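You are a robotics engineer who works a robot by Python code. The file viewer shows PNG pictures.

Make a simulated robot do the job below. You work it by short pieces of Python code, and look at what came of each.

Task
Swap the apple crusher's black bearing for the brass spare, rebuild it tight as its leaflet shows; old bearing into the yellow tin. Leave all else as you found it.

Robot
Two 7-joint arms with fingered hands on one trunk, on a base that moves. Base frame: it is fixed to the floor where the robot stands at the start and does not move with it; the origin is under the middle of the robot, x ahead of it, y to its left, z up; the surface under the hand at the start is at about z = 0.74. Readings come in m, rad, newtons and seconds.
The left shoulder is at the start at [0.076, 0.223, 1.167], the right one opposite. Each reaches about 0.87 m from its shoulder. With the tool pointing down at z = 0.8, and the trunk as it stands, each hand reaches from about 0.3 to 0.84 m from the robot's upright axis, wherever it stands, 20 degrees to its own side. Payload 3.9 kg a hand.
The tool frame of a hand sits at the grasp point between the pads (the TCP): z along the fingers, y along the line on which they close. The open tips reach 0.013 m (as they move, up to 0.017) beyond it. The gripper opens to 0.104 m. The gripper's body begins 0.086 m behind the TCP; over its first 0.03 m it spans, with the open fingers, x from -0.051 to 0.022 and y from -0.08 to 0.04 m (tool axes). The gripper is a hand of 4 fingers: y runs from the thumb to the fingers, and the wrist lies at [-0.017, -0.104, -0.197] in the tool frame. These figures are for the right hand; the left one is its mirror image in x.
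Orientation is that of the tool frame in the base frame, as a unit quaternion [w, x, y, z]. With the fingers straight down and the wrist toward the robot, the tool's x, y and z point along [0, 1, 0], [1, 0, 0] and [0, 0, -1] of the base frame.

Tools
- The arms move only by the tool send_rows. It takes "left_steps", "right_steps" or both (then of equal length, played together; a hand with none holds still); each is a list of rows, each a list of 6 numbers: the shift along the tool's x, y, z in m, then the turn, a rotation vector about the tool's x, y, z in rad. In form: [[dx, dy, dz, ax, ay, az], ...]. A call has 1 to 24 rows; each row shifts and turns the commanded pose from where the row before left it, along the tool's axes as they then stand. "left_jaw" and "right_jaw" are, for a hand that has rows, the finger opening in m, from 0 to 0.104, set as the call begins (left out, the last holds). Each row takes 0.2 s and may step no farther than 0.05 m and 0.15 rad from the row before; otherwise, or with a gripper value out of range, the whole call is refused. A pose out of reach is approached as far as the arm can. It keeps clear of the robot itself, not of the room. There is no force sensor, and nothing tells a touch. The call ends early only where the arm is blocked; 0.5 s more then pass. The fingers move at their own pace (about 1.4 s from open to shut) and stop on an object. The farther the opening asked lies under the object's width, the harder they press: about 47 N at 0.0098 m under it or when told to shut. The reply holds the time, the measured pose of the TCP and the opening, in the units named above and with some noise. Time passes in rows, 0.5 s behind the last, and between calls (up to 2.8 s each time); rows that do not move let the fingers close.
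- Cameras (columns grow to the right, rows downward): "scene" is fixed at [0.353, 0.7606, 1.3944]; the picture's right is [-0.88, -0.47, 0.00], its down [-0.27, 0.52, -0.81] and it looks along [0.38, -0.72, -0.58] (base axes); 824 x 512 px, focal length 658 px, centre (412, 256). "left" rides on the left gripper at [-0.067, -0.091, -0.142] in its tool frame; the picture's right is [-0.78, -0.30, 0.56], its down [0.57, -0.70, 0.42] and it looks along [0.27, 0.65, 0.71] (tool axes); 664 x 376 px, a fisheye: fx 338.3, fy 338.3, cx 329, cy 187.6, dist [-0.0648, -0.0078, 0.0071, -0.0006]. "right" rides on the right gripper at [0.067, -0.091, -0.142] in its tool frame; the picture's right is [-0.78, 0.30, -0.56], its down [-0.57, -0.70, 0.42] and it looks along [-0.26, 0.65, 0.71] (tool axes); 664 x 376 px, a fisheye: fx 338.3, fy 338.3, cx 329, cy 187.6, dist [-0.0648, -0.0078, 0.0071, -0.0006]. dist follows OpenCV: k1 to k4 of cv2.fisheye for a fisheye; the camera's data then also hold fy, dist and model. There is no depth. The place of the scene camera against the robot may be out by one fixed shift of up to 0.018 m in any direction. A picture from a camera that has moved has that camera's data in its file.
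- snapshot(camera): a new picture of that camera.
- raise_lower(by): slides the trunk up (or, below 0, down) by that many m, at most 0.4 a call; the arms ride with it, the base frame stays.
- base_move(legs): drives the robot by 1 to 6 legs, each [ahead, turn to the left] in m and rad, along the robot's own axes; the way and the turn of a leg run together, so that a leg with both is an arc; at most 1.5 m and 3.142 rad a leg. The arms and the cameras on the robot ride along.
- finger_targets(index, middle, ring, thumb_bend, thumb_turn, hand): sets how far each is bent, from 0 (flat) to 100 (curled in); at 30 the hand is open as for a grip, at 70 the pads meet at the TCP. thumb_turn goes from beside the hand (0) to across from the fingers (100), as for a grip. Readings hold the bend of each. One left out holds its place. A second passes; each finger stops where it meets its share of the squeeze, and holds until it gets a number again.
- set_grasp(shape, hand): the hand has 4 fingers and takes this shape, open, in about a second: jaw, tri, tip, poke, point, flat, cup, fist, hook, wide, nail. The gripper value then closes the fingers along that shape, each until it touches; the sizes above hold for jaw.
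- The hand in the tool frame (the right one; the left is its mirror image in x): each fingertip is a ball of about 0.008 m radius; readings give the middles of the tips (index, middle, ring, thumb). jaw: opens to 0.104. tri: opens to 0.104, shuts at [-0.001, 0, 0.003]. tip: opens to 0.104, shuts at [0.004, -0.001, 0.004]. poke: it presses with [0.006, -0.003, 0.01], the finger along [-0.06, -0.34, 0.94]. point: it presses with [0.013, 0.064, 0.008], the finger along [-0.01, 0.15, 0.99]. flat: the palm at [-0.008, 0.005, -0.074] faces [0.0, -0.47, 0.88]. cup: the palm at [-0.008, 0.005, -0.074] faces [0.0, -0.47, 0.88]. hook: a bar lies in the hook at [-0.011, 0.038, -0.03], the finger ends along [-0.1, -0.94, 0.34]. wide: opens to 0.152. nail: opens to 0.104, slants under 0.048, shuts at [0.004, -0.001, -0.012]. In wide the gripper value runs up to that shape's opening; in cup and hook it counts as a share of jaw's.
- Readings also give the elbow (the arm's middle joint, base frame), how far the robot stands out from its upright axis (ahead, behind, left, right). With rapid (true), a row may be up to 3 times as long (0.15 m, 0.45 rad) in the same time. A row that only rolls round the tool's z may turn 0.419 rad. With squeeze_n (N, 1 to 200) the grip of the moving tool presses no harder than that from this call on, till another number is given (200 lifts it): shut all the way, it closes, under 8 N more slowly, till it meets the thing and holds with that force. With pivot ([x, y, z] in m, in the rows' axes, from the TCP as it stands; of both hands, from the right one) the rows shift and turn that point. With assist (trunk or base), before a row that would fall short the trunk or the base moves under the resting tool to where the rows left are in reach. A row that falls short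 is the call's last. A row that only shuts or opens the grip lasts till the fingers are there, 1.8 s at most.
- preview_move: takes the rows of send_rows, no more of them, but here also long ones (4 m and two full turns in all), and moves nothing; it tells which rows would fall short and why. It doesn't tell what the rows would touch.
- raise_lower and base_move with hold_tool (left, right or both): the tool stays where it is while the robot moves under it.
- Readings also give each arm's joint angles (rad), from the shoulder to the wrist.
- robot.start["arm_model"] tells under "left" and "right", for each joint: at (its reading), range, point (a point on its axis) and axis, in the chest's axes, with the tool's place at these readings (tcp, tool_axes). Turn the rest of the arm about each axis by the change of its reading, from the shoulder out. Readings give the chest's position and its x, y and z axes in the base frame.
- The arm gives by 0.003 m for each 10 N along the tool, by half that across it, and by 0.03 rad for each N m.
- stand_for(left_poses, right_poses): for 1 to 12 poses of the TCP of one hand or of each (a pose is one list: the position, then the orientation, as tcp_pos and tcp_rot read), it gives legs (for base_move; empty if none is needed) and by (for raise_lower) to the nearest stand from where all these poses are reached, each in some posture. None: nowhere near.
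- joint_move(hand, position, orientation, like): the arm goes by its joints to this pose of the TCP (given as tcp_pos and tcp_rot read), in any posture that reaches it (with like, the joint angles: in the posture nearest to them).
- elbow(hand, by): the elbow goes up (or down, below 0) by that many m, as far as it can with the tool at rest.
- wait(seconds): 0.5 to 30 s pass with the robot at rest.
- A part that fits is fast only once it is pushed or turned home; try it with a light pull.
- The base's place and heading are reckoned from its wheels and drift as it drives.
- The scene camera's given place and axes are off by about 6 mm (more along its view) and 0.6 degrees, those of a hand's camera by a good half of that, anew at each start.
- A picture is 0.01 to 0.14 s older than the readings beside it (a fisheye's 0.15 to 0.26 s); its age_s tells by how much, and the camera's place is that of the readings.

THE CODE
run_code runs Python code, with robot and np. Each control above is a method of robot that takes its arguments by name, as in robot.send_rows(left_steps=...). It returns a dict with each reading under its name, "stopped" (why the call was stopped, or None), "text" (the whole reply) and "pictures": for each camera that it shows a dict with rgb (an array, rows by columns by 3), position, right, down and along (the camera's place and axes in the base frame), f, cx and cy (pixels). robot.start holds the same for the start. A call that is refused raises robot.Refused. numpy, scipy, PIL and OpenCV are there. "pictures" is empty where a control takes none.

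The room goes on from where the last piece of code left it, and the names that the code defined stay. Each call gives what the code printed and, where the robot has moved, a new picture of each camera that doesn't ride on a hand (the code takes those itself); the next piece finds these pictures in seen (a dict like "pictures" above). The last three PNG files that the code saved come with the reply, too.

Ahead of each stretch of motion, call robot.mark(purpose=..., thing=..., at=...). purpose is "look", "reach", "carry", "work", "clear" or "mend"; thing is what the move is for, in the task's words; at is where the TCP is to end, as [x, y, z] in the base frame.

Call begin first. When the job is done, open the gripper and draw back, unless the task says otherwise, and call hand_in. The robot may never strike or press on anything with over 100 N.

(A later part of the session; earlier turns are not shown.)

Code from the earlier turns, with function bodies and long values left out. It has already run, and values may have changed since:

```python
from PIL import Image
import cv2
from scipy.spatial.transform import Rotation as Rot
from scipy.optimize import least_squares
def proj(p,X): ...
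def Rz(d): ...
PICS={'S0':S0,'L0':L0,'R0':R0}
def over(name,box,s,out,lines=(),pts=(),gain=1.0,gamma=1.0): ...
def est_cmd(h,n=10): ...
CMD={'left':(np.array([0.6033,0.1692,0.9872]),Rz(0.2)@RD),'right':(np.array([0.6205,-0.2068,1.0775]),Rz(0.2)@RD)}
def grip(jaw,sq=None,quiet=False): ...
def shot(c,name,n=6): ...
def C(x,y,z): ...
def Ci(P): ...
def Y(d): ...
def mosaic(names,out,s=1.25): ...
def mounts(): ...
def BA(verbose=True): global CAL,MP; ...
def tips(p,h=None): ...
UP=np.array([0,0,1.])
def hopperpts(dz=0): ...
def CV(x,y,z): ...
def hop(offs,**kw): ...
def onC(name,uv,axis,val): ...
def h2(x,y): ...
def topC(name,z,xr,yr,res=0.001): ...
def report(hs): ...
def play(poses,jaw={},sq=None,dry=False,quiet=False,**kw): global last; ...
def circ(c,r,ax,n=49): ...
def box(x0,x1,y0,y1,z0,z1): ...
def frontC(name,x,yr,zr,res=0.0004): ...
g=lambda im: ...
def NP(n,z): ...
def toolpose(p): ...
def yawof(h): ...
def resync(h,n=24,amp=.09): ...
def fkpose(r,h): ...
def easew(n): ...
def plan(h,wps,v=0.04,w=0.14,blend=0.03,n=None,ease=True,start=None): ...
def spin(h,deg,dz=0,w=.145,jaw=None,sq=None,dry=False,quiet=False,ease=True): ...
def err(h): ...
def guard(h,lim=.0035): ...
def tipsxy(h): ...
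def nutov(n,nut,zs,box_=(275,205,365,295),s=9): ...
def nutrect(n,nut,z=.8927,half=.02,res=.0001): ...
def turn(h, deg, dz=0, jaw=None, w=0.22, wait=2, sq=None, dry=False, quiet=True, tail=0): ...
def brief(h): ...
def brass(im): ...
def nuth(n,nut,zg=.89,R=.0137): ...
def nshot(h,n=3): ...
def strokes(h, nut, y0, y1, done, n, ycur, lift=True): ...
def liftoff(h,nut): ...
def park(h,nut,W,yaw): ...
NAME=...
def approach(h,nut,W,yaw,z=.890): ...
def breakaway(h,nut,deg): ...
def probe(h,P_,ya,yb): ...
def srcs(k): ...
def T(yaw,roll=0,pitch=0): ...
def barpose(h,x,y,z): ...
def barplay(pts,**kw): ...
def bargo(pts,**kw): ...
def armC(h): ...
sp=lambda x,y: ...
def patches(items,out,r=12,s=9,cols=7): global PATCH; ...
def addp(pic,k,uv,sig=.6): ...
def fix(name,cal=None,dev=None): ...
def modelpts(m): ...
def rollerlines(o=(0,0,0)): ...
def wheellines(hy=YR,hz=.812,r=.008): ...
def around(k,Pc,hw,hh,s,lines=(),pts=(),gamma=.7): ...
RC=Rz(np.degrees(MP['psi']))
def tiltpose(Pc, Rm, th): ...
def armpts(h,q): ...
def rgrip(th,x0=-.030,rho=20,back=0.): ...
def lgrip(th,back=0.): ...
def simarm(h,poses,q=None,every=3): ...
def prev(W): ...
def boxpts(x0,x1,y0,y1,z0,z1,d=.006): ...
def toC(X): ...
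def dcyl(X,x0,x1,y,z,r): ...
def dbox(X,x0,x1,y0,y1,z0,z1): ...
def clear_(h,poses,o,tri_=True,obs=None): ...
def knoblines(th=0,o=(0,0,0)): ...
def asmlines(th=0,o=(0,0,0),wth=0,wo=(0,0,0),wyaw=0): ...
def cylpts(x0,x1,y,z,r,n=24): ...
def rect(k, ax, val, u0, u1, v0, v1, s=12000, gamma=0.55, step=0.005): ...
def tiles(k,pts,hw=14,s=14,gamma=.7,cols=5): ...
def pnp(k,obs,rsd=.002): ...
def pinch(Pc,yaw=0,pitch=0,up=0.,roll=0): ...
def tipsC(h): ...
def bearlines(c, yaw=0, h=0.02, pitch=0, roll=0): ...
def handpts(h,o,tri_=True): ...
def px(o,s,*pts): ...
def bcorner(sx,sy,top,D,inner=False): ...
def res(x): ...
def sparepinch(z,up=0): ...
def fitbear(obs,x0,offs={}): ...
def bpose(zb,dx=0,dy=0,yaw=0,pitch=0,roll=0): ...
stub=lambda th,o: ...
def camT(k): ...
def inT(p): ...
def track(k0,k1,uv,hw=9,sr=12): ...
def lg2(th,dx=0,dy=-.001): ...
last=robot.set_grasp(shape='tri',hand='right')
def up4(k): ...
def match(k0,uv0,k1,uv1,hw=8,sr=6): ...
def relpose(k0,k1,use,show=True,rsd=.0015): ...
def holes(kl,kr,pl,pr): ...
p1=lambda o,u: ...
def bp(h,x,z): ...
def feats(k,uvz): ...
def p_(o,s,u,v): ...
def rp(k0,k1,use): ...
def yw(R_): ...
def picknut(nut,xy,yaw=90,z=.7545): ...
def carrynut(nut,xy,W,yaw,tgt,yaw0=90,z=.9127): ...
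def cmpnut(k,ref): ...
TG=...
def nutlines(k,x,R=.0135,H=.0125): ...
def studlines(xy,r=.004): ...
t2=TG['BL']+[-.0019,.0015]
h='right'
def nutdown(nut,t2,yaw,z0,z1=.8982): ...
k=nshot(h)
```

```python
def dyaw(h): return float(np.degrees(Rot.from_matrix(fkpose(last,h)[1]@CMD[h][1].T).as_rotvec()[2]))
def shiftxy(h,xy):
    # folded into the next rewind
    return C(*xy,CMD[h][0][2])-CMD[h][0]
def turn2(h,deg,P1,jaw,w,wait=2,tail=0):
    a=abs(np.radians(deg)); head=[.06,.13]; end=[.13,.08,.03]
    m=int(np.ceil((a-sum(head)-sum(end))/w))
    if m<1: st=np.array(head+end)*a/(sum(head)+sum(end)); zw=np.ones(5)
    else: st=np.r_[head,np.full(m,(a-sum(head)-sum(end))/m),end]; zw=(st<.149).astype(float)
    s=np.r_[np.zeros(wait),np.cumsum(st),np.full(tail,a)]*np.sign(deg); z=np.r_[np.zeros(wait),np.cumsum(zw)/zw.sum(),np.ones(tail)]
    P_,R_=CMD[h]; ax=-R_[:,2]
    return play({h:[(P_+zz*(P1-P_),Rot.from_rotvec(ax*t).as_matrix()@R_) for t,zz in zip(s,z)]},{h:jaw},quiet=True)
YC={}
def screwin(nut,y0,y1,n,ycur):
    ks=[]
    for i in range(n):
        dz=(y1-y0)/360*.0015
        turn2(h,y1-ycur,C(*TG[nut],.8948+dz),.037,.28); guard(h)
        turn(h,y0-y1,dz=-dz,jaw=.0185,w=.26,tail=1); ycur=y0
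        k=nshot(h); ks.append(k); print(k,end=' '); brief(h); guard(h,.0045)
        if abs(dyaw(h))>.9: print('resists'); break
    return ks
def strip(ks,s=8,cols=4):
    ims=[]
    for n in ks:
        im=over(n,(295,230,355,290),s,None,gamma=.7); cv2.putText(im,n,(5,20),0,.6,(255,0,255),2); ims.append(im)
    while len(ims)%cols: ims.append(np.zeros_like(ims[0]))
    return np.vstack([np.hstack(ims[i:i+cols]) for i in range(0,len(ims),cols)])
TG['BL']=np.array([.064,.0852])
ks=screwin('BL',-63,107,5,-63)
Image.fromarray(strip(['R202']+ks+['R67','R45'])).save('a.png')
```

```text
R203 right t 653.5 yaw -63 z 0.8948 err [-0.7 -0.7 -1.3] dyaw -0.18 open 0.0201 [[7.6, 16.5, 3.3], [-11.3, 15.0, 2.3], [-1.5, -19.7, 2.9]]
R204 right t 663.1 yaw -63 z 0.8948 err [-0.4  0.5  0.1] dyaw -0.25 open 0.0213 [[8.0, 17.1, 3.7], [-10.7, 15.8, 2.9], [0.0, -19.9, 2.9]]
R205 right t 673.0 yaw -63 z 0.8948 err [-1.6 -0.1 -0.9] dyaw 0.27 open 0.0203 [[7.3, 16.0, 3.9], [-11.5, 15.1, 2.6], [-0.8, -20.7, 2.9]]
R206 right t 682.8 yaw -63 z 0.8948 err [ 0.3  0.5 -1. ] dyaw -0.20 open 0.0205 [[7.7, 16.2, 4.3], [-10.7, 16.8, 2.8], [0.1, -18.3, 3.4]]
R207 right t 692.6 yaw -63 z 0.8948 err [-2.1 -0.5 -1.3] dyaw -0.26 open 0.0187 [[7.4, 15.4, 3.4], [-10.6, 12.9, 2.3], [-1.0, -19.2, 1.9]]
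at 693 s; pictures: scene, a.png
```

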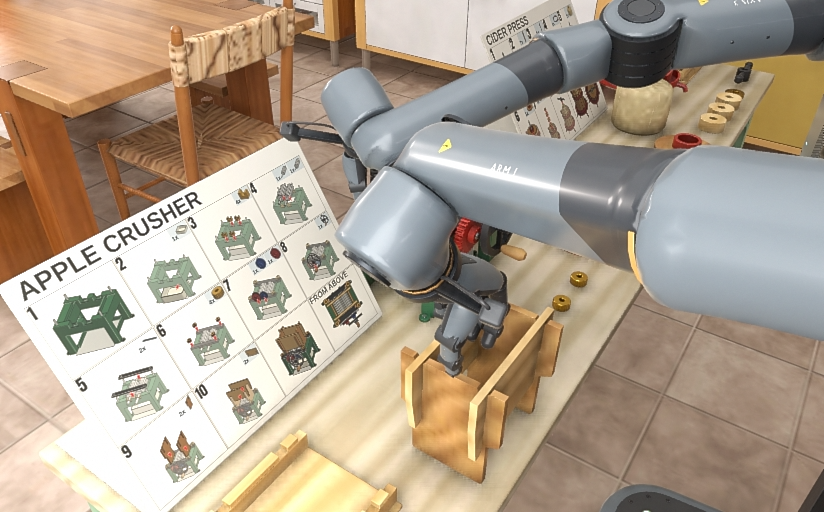

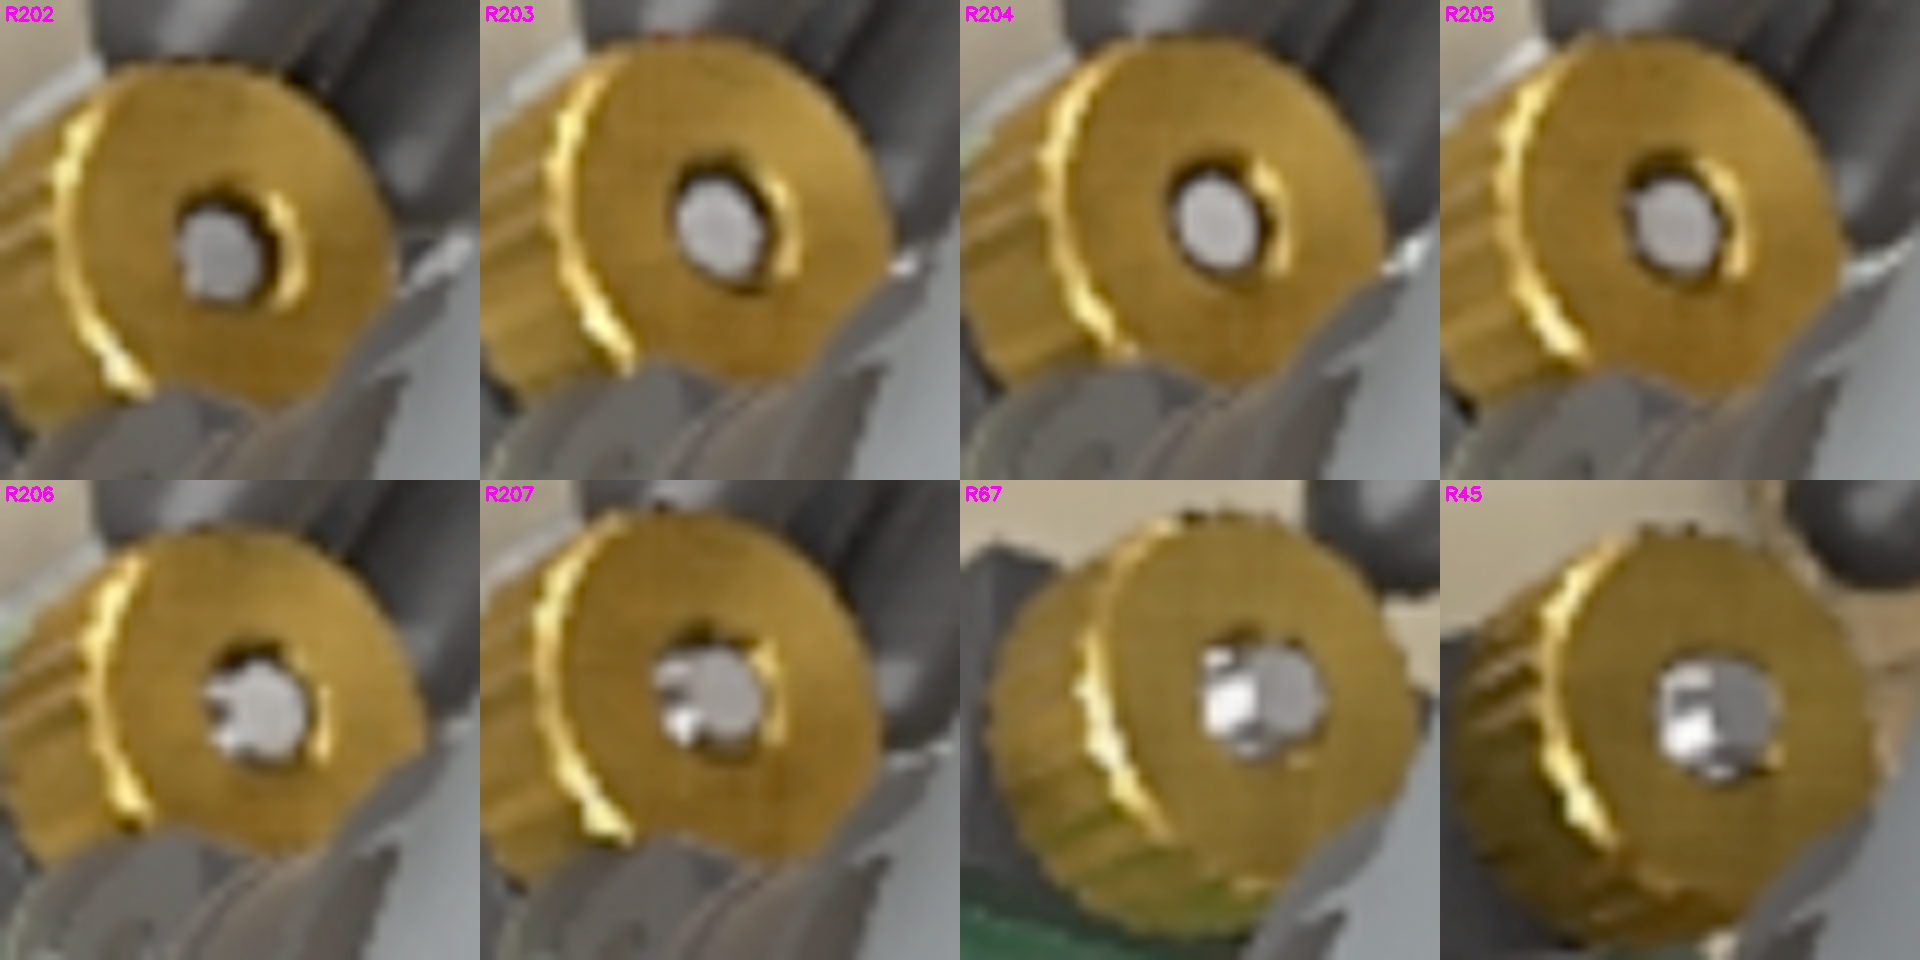

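```python
ks2=screwin('BL',-63,107,3,-63)
Image.fromarray(strip(['R207']+ks2+['R67','R45'],s=10,cols=3)).save('a.png')
```

```text
R208 right t 702.5 yaw -63 z 0.8948 err [-1.   0.2 -1.2] dyaw -0.26 open 0.0211 [[7.2, 16.8, 3.3], [-10.8, 14.9, 2.6], [0.1, -19.7, 2.5]]
R209 right t 712.0 yaw -63 z 0.8948 err [-0.8  0.2 -0.3] dyaw -0.22 open 0.0209 [[8.3, 16.8, 3.9], [-11.1, 15.6, 2.1], [0.7, -19.3, 2.9]]
R210 right t 721.8 yaw -63 z 0.8948 err [-3.2 -0.6 -0.7] dyaw -0.52 open 0.021 [[8.4, 18.2, 3.5], [-10.6, 13.8, 3.0], [0.1, -18.9, 1.8]]
at 722 s; pictures: scene, a.png
```

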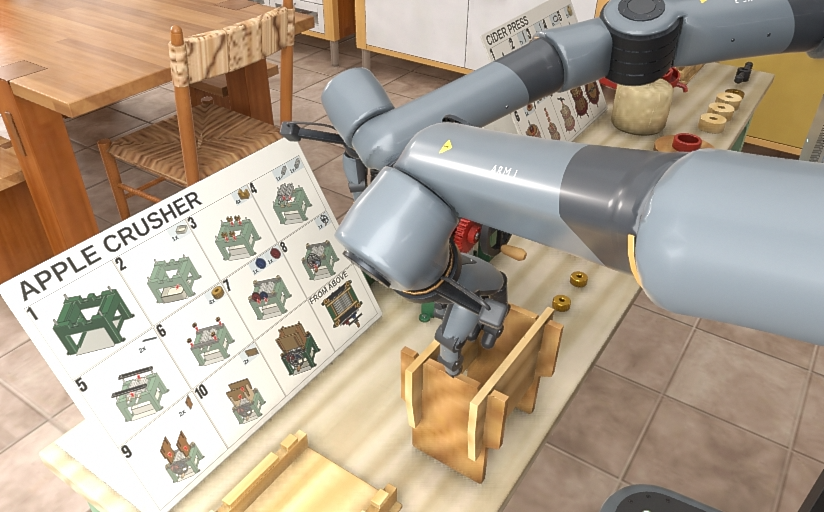

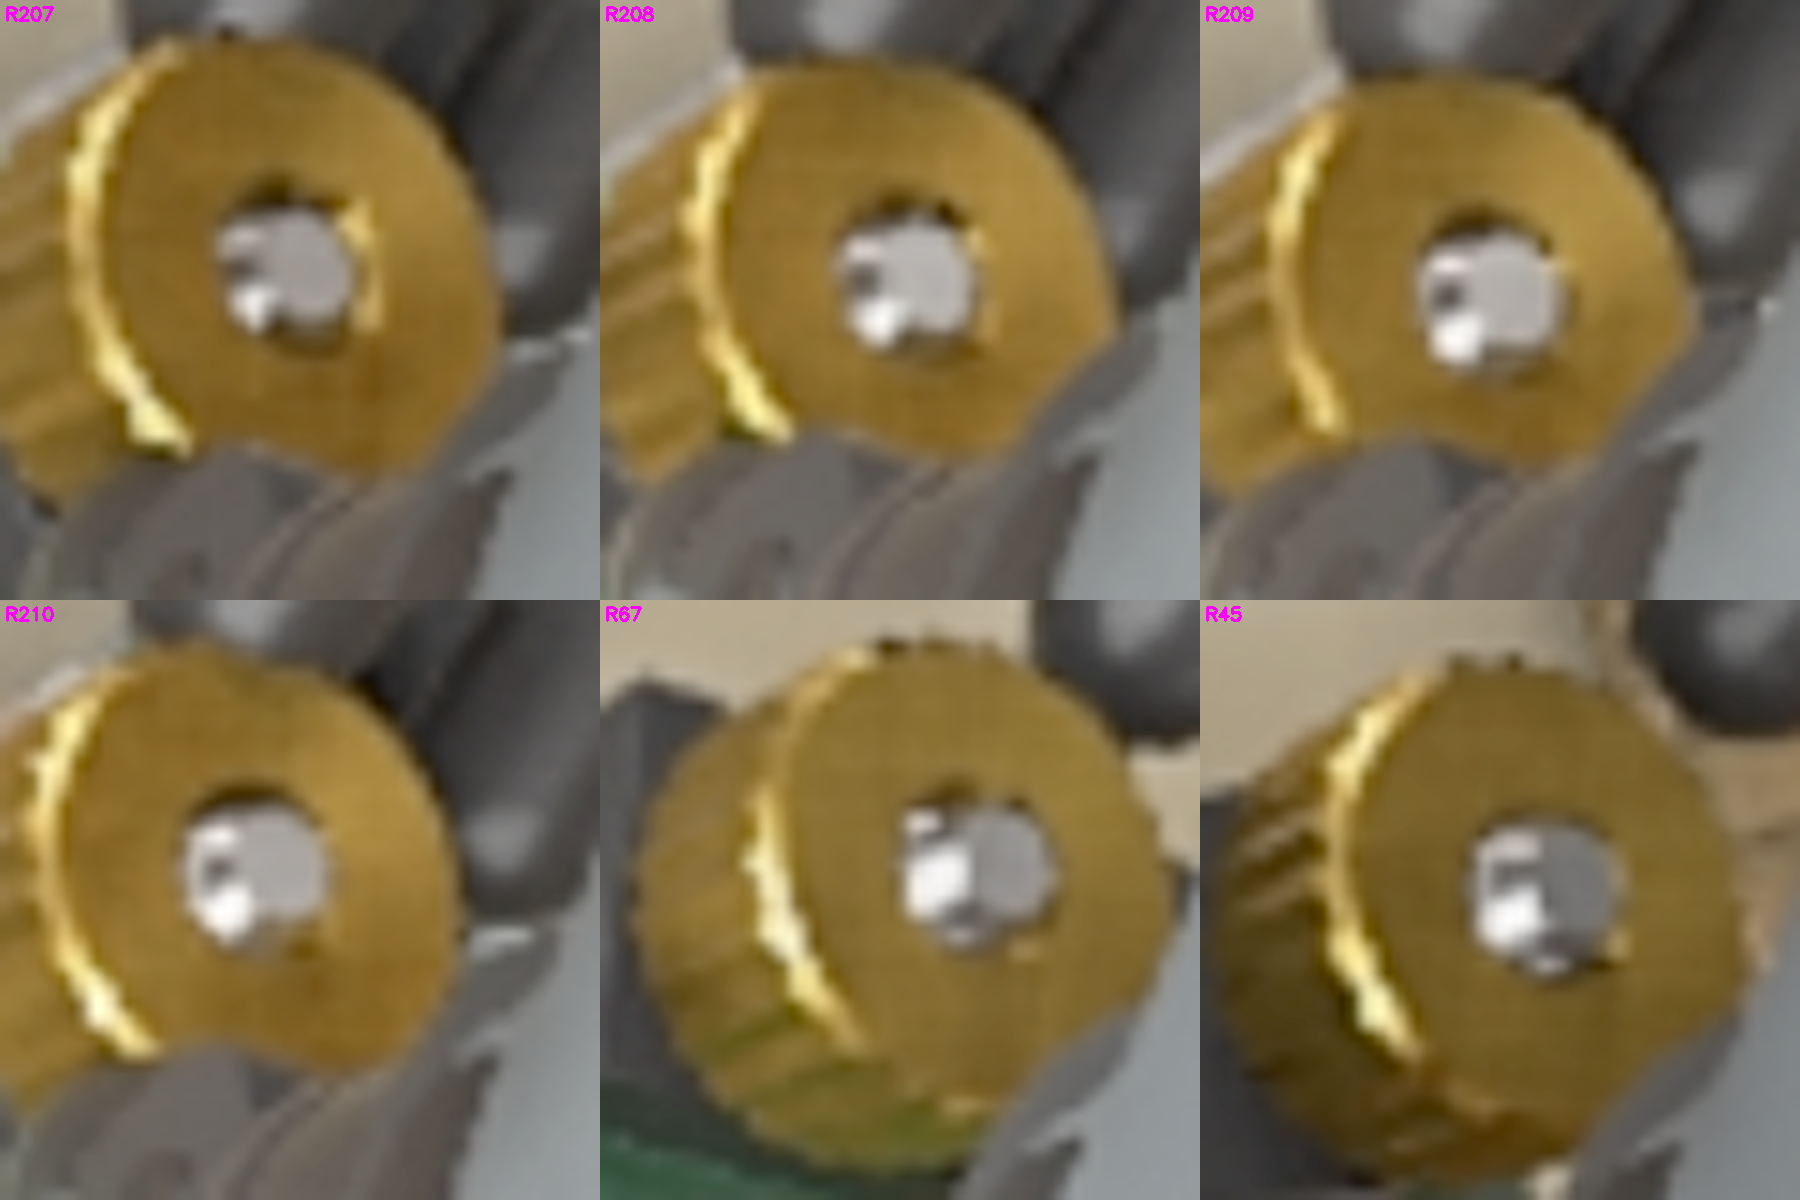

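```python
def lowgrip(nut,ycur,y1,z=.890):
    # rewind high, sink only at the end of the turn
    P_,R_=CMD[h]; a=np.radians(y1-ycur); head=[.06,.13]; end=[.13,.08,.03]
    m=int(np.ceil((a-sum(head)-sum(end))/.28)); st=np.r_[head,np.full(m,(a-sum(head)-sum(end))/m),end]
    s=np.r_[0,0,np.cumsum(st)]; P1=C(*TG[nut],P_[2]); P2=C(*TG[nut],z)
    Ps=[P_,P_,P1]+[P1]*(len(s)-6)+[P1+(P2-P1)*f for f in(.3,.7,1)]
    play({h:[(p,Rot.from_rotvec(UP*t).as_matrix()@R_) for p,t in zip(Ps,s)]},{h:.037},quiet=True); brief(h); guard(h)
def tighten(deg,jaw=.0175,wait=3,w=.1):
    turn(h,-deg,dz=-.0002,jaw=jaw,w=w,wait=wait,tail=1); k=nshot(h); print(k,end=' '); brief(h); return k
lowgrip('BL',-63,40); k0=nshot(h)
k1=tighten(55)
Image.fromarray(np.hstack([over(n,(280,225,360,305),8,None,gamma=.7) for n in(k0,k1,'R67')])).save('a.png')
```

```text
right t 725.5 yaw 40 z 0.8900 err [-1.6 -0.6  0. ] dyaw 0.08 open 0.0372 [[9.3, 26.2, 3.4], [-11.2, 26.5, 4.3], [0.4, -28.5, 2.3]]
R212 right t 729.4 yaw -15 z 0.8898 err [-0.2 -0.7  1.3] dyaw 0.16 open 0.0198 [[8.5, 15.8, 2.6], [-11.5, 17.5, 4.9], [-0.4, -19.0, 2.6]]
at 729 s; pictures: scene, a.png
```

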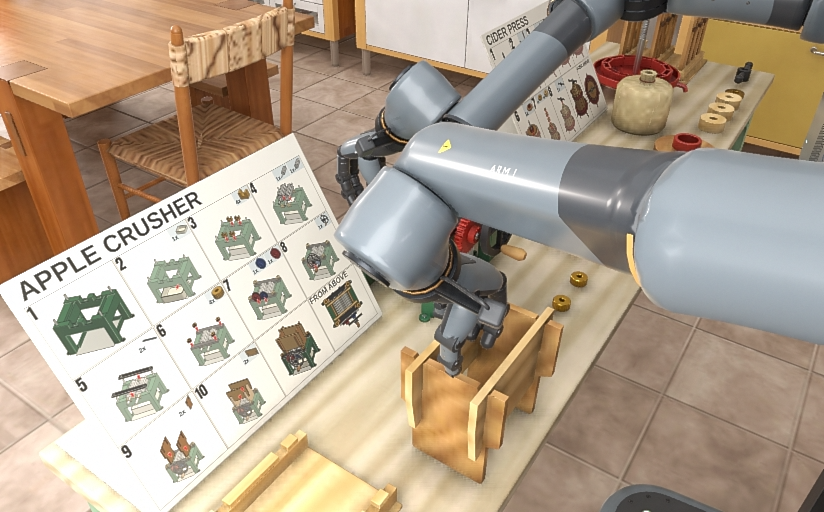

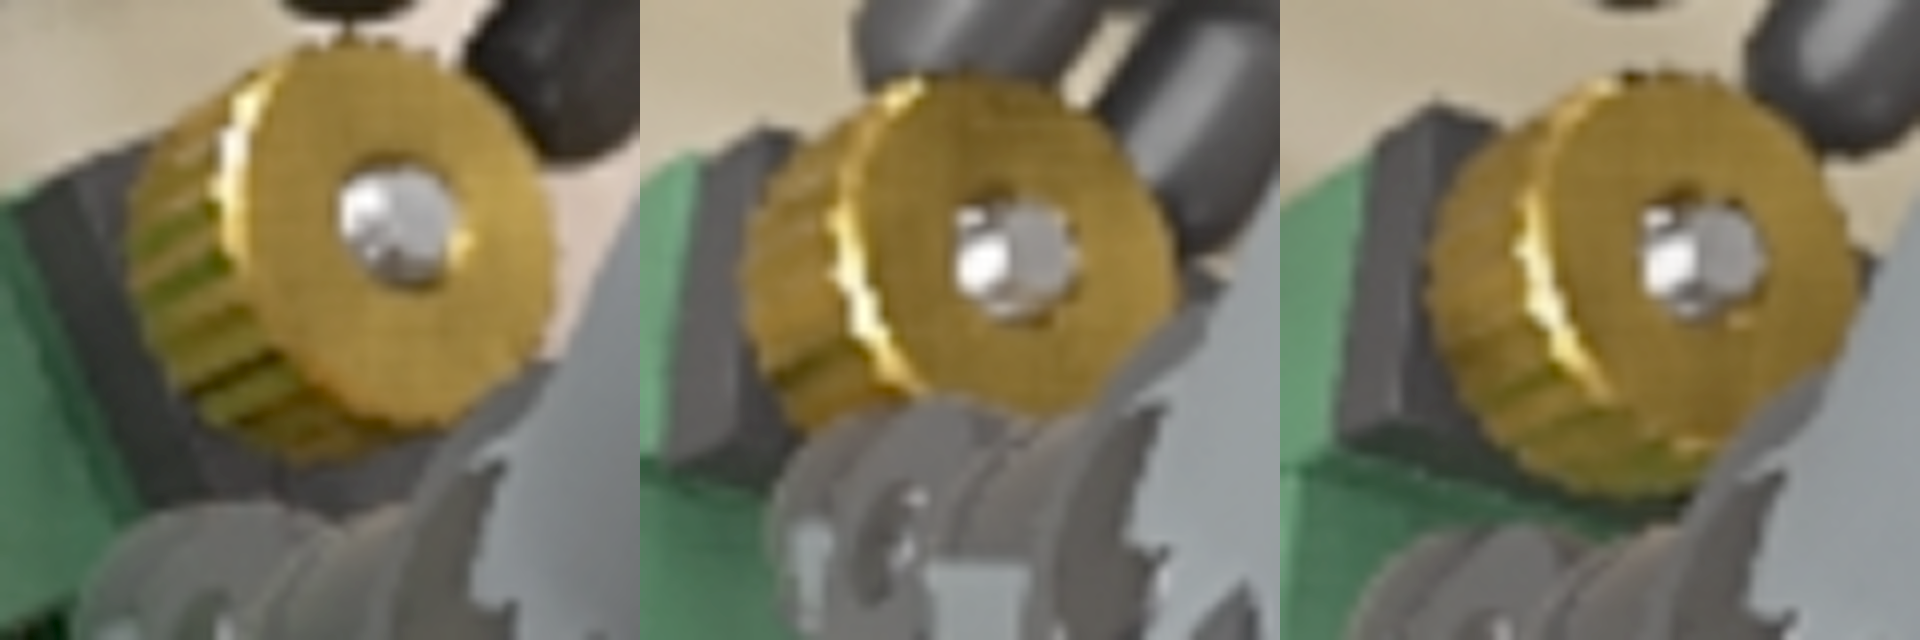

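```python
def nutfit(k,nut,zb=.8797,R=.0128,H=.0125):
    # find the nut's xy from its brass silhouette
    c=fix(k); c0=Ci(NP(nut,zb)); m=brass(c['rgb']).astype(np.float32)
    u=proj(c,C(*c0[:2],zb+H/2)); x0,y0=int(u[0])-45,int(u[1])-45; S=4
    sub=cv2.resize(c['rgb'][y0:y0+90,x0:x0+90],None,fx=S,fy=S,interpolation=cv2.INTER_CUBIC); m=brass(sub).astype(np.uint8)
    m=cv2.morphologyEx(m,cv2.MORPH_CLOSE,np.ones((9,9),np.uint8))
    cs,_=cv2.findContours(m,cv2.RETR_EXTERNAL,cv2.CHAIN_APPROX_NONE); cn=max(cs,key=cv2.contourArea)[:,0,:].astype(float)
    pts=(cn+.5)/S-.5+[x0,y0]; pts=pts[::6]
    t=np.linspace(0,2*np.pi,60)
    def res(x):
        X=np.array([C(c0[0]+x[0]+R*np.cos(a),c0[1]+x[1]+R*np.sin(a),z) for a in t for z in(zb,zb+H)])
        hull=cv2.convexHull(proj(c,X).astype(np.float32))
        return np.array([cv2.pointPolygonTest(hull,(float(p[0]),float(p[1])),True) for p in pts])
    s=least_squares(res,[0,0],loss='cauchy',f_scale=.7,diff_step=None,x_scale=.001,jac=lambda x:np.stack([(res(x+d)-res(x-d))/2e-4 for d in np.eye(2)*1e-4],1))
    return c0[:2]+s.x
def unwrap(k,xy,zb=.8797,R=.0128,H=.0125,span=75,s=6):
    c=fix(k); cam=Ci(c['position']); a0=np.degrees(np.arctan2(cam[1]-xy[1],cam[0]-xy[0])); y_=yw(PICS[k]['tp'][1])
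    A=np.radians(y_+143.6+np.arange(-span*s,span*s)/s); Z=np.linspace(zb+H+.001,zb-.001,100)
    X=np.stack([xy[0]+R*np.cos(A)[None]+0*Z[:,None],xy[1]+R*np.sin(A)[None]+0*Z[:,None],Z[:,None]+0*A[None]],-1)
    uv=proj(c,X@RC.T+C(0,0,0)).astype(np.float32); im=cv2.remap(c['rgb'],uv[...,0],uv[...,1],cv2.INTER_CUBIC)
    im=np.ascontiguousarray((255*(im/255.)**.7).astype(np.uint8))
    for a in range(-span,span,15): cv2.line(im,((a+span)*s,90),((a+span)*s,100),(0,255,255),1)
    cv2.putText(im,'%s yaw %d'%(k,y_),(5,15),0,.5,(255,0,255),1); return im
ims=[]
for n in(k0,k1,'R67','R210','R209'):
    xy=nutfit(n,'BL'); print(n,xy.round(4)); ims.append(unwrap(n,xy))
Image.fromarray(cv2.resize(np.vstack(ims),None,fx=2,fy=2)).save('a.png')
```

```text
R211 [0.0645 0.0866]
R212 [0.0649 0.0851]
R67 [0.0644 0.0858]
R210 [0.064  0.0843]
R209 [0.0639 0.0843]
at 729 s; pictures: a.png
```

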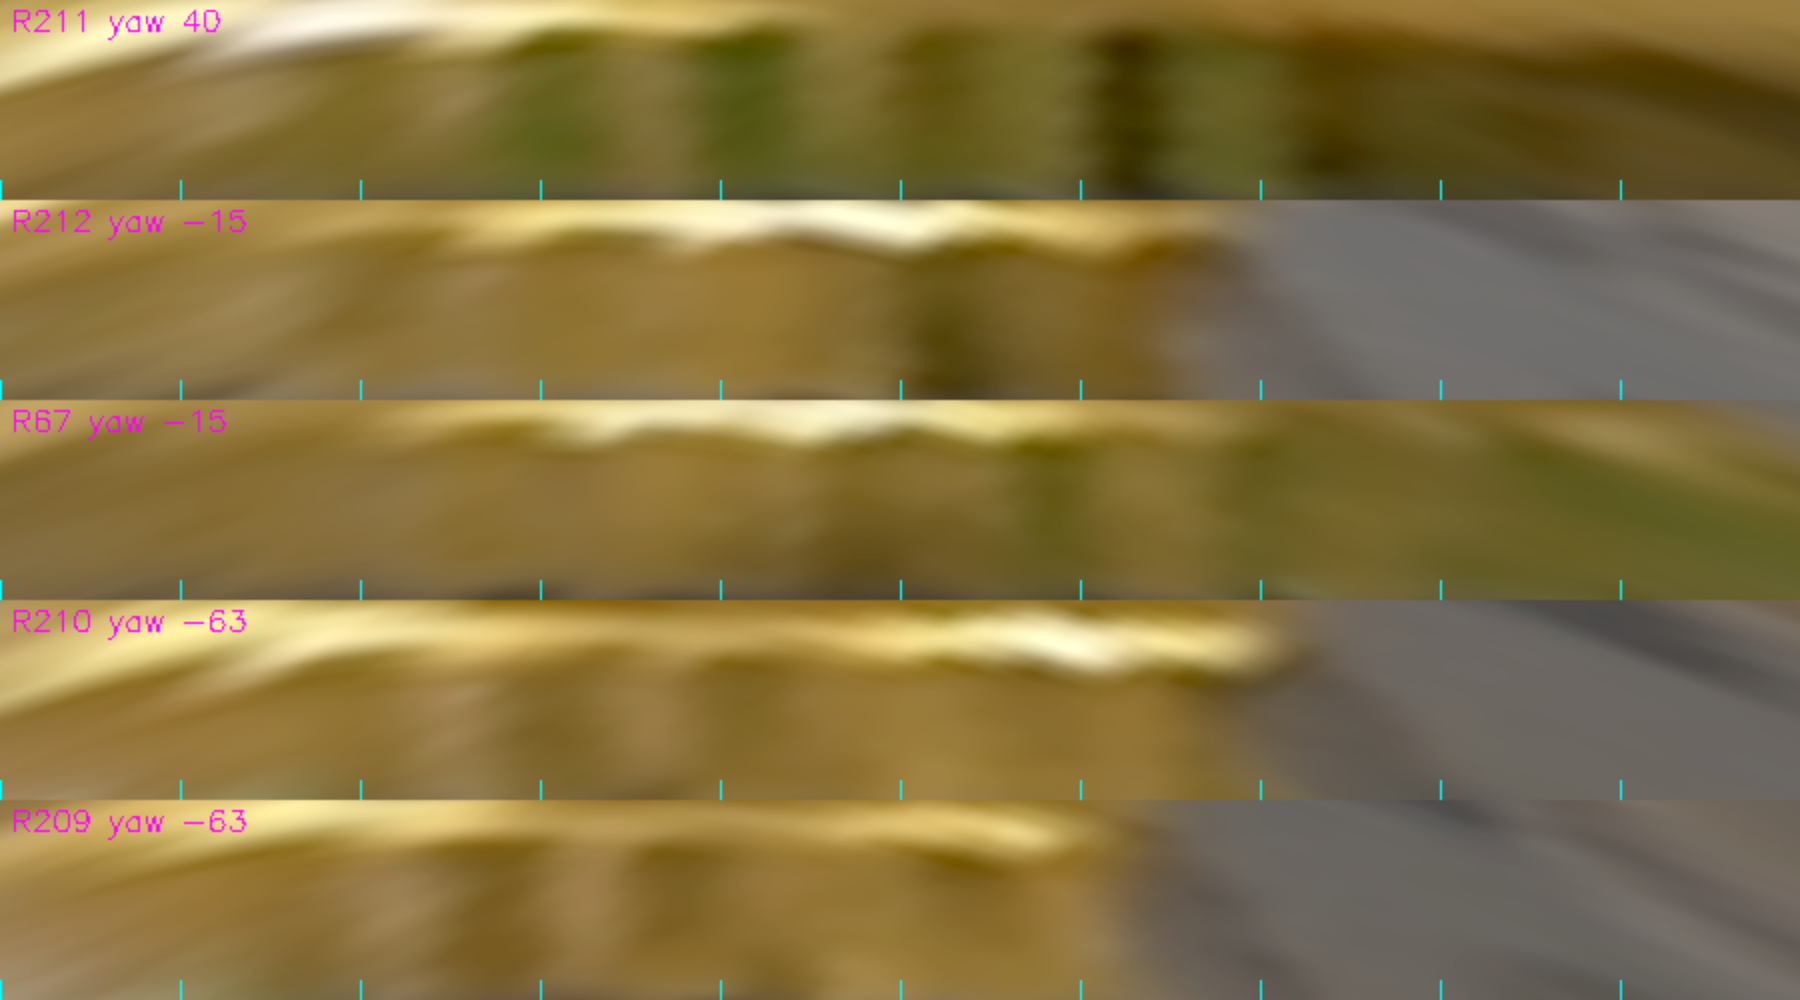

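```python
def lowstroke(nut,y0,y1,jaw=.0175):
    turn2(h,y1-y0,C(*TG[nut],.890),.037,.2); guard(h); ka=nshot(h)
    kb=tighten(y1-y0,jaw); return ka,kb
def ribs(ks,nut):
    ims=[]
    for n in ks: ims.append(unwrap(n,nutfit(n,nut),span=45,s=10))
    return cv2.resize(np.vstack(ims),None,fx=2,fy=1.5)
k2,k3=lowstroke('BL',-15,40)
Image.fromarray(ribs([k0,k1,k2,k3],'BL')).save('a.png')
Image.fromarray(np.hstack([over(n,(280,225,360,305),8,None,gamma=.7) for n in(k1,k3,'R67')])).save('b.png')
```

```text
R214 right t 736.8 yaw -15 z 0.8898 err [-1.2  1.1  1.4] dyaw 0.17 open 0.0198 [[7.4, 17.0, 4.0], [-10.9, 19.8, 4.7], [-0.6, -17.9, 3.1]]
at 737 s; pictures: scene, a.png, b.png
```

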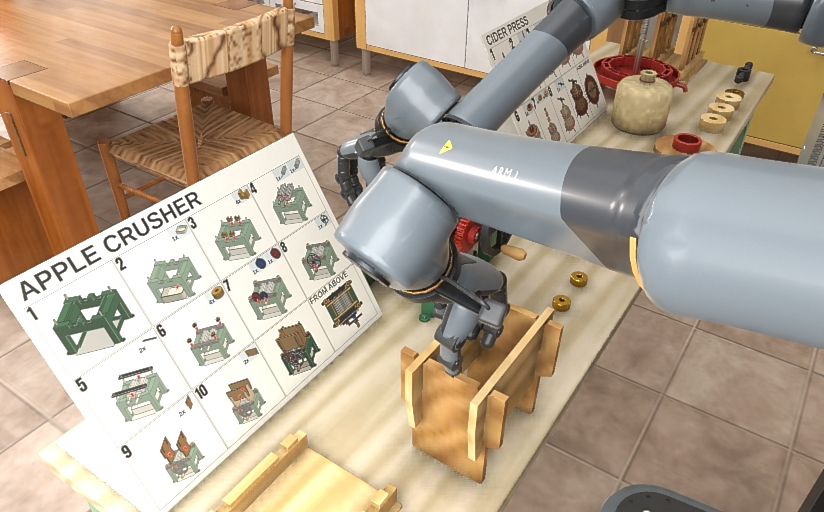

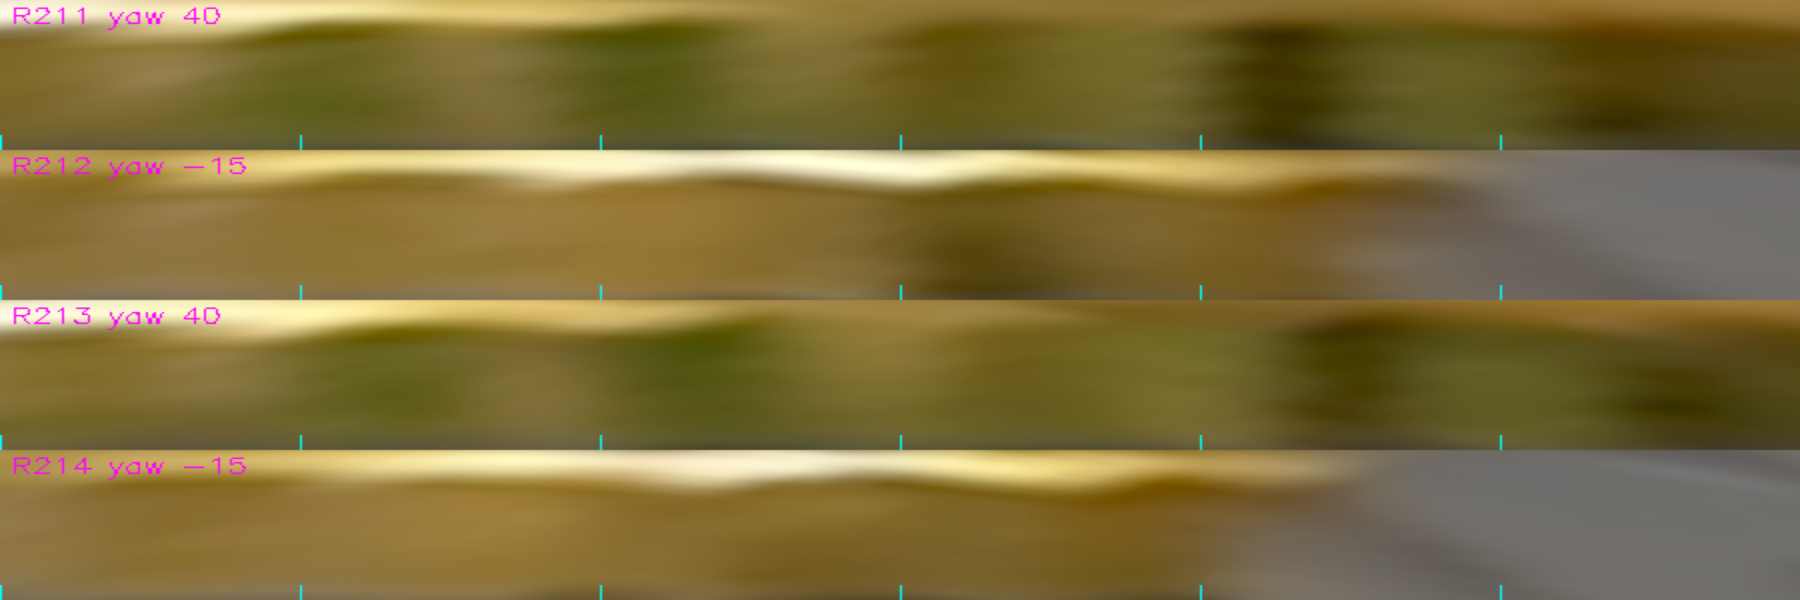

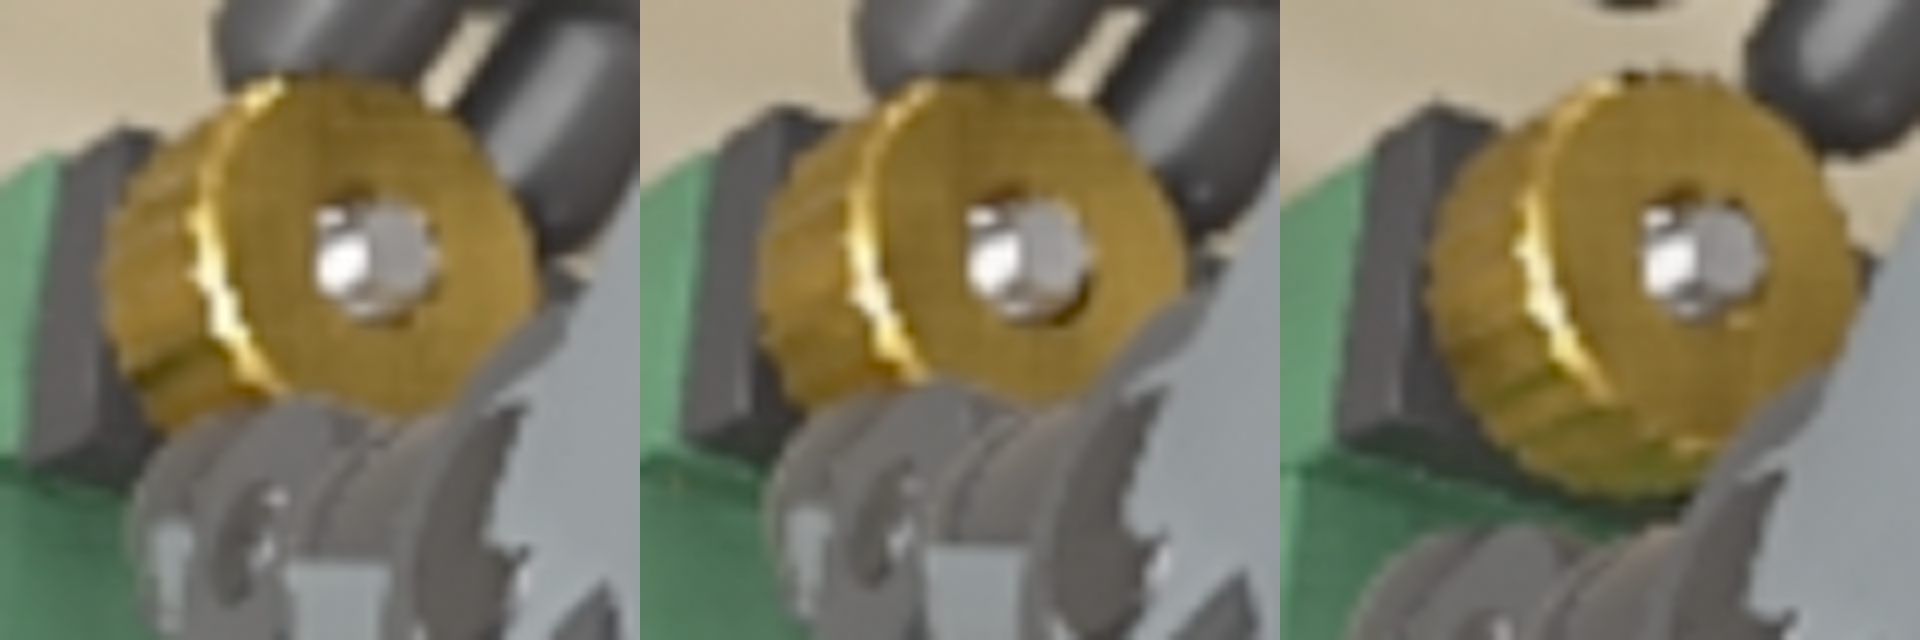

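```python
turn2(h,55,C(*TG['BL'],.890),.037,.2); guard(h); k4=nshot(h); brief(h)
turn(h,-38,dz=0,jaw=.0165,w=.1,wait=3,tail=0); report([h]); brief(h); k5=nshot(h)
Image.fromarray(ribs([k0,k2,k4,k5],'BL')).save('a.png')
Image.fromarray(np.hstack([over(n,(280,225,360,305),6,None,gamma=.7) for n in(k0,k2,k4,k5)])).save('b.png')
```

```text
right t 740.3 yaw 40 z 0.8900 err [ 0.2 -0.3 -0.2] dyaw -0.43 open 0.0359 [[8.7, 26.6, 3.5], [-10.7, 25.8, 3.7], [-1.0, -27.4, 2.9]]
right t 743.4 C [0.064  0.0852 0.89  ] err [-0.9  2.4 -0.1] fk [-1.3  2.1  2. ] deg [ 0.16 -0.17  0.14] [ 0.31 -0.23  0.24] open 0.0177 [63.0, 64.0, 100.0, 63.0, 100.0] q [1.613, 0.501, -1.778, 1.464, 0.993, -1.019, 1.66] cz 1.1678
right t 743.4 yaw 2 z 0.8900 err [-1.2  2.2  1.3] dyaw 0.24 open 0.0177 [[8.9, 15.6, 4.4], [-10.5, 15.9, 3.9], [-0.2, -18.3, 2.6]]
at 743 s; pictures: scene, a.png, b.png
```

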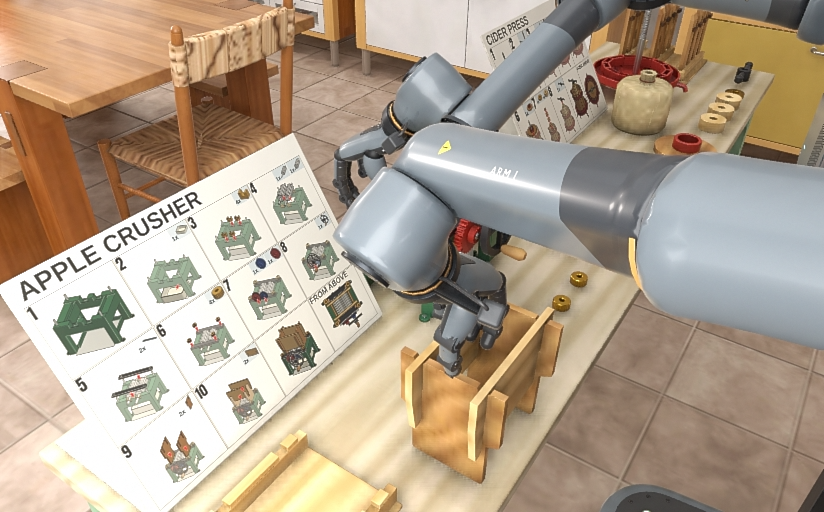

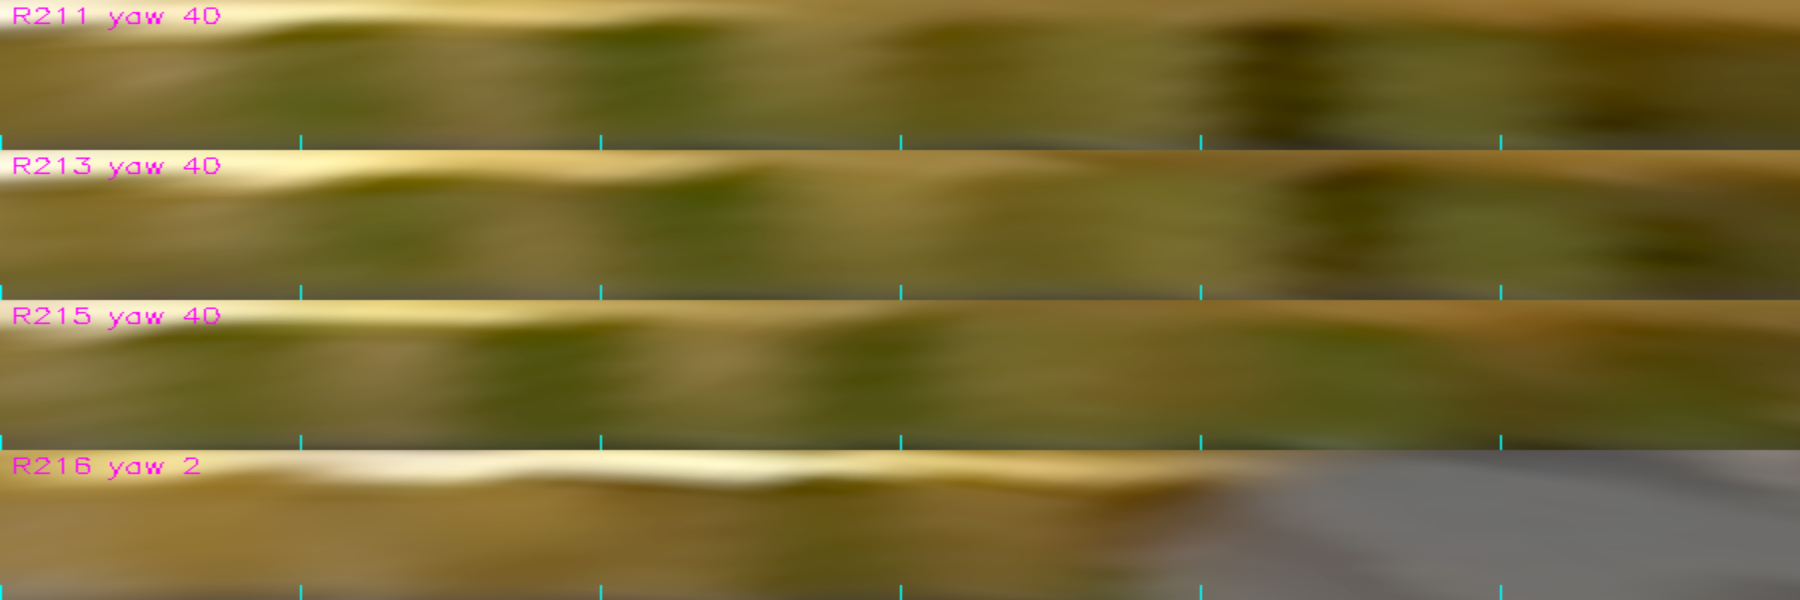

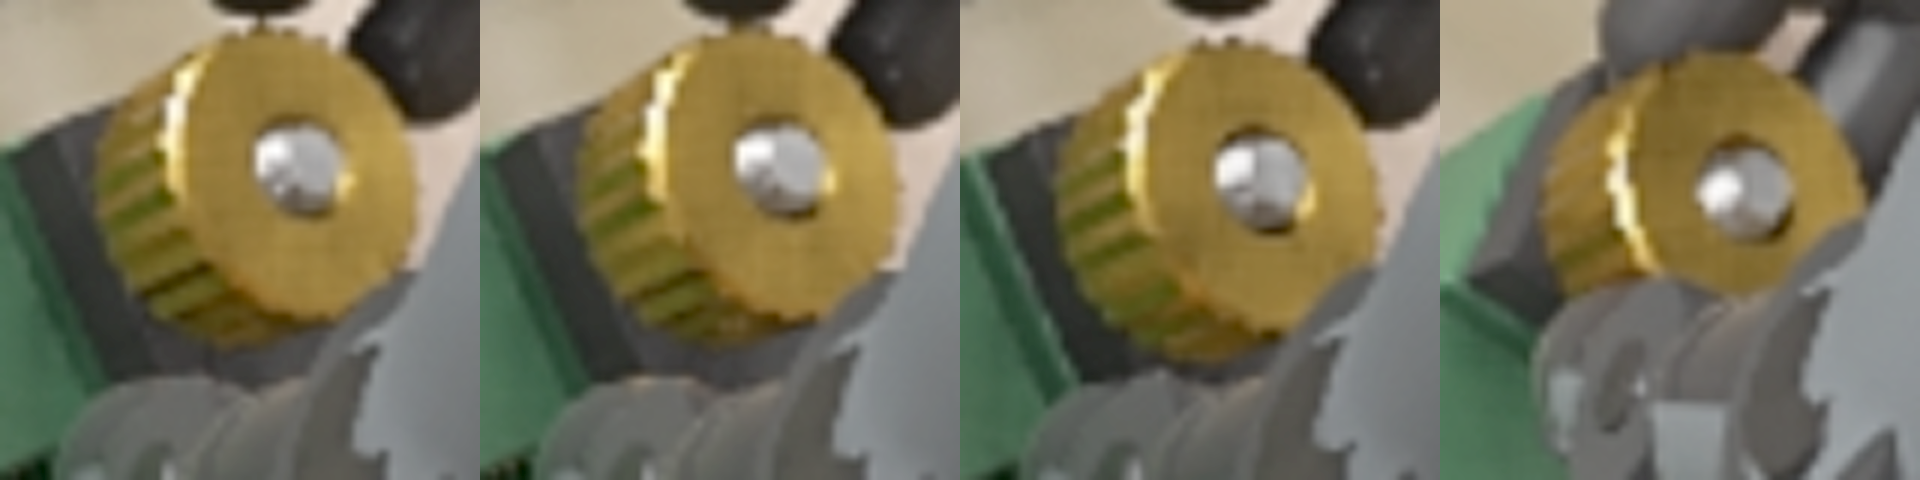

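```python
P_,R_=CMD[h]
play({h:[(P_,Rz(-a)@R_) for a in(2.5,5.5,7,7)]}); brief(h); k6=nshot(h)
Image.fromarray(ribs([k5,k6],'BL')).save('a.png')
Image.fromarray(np.hstack([over(n,(285,225,355,295),13,None,gamma=.7) for n in(k5,k6)])).save('b.png')
```

```text
right t 744.7 C [0.064  0.0852 0.89  ] err [-0.1  0.6  1.3] fk [-0.4 -0.5  0.4] deg [-0.02 -0.16 -0.09] [-0.08 -0.23 -0.05] open 0.0181 [63.0, 63.0, 99.0, 63.0, 100.0] q [1.611, 0.463, -1.766, 1.429, 1.011, -1.112, 1.747] cz 1.1666
right t 744.7 yaw -5 z 0.8900 err [-0.3 -0.1  0.7] dyaw -0.05 open 0.0181 [[7.9, 17.2, 4.2], [-11.6, 16.6, 3.4], [0.2, -18.7, 3.4]]
at 745 s; pictures: scene, a.png, b.png
```

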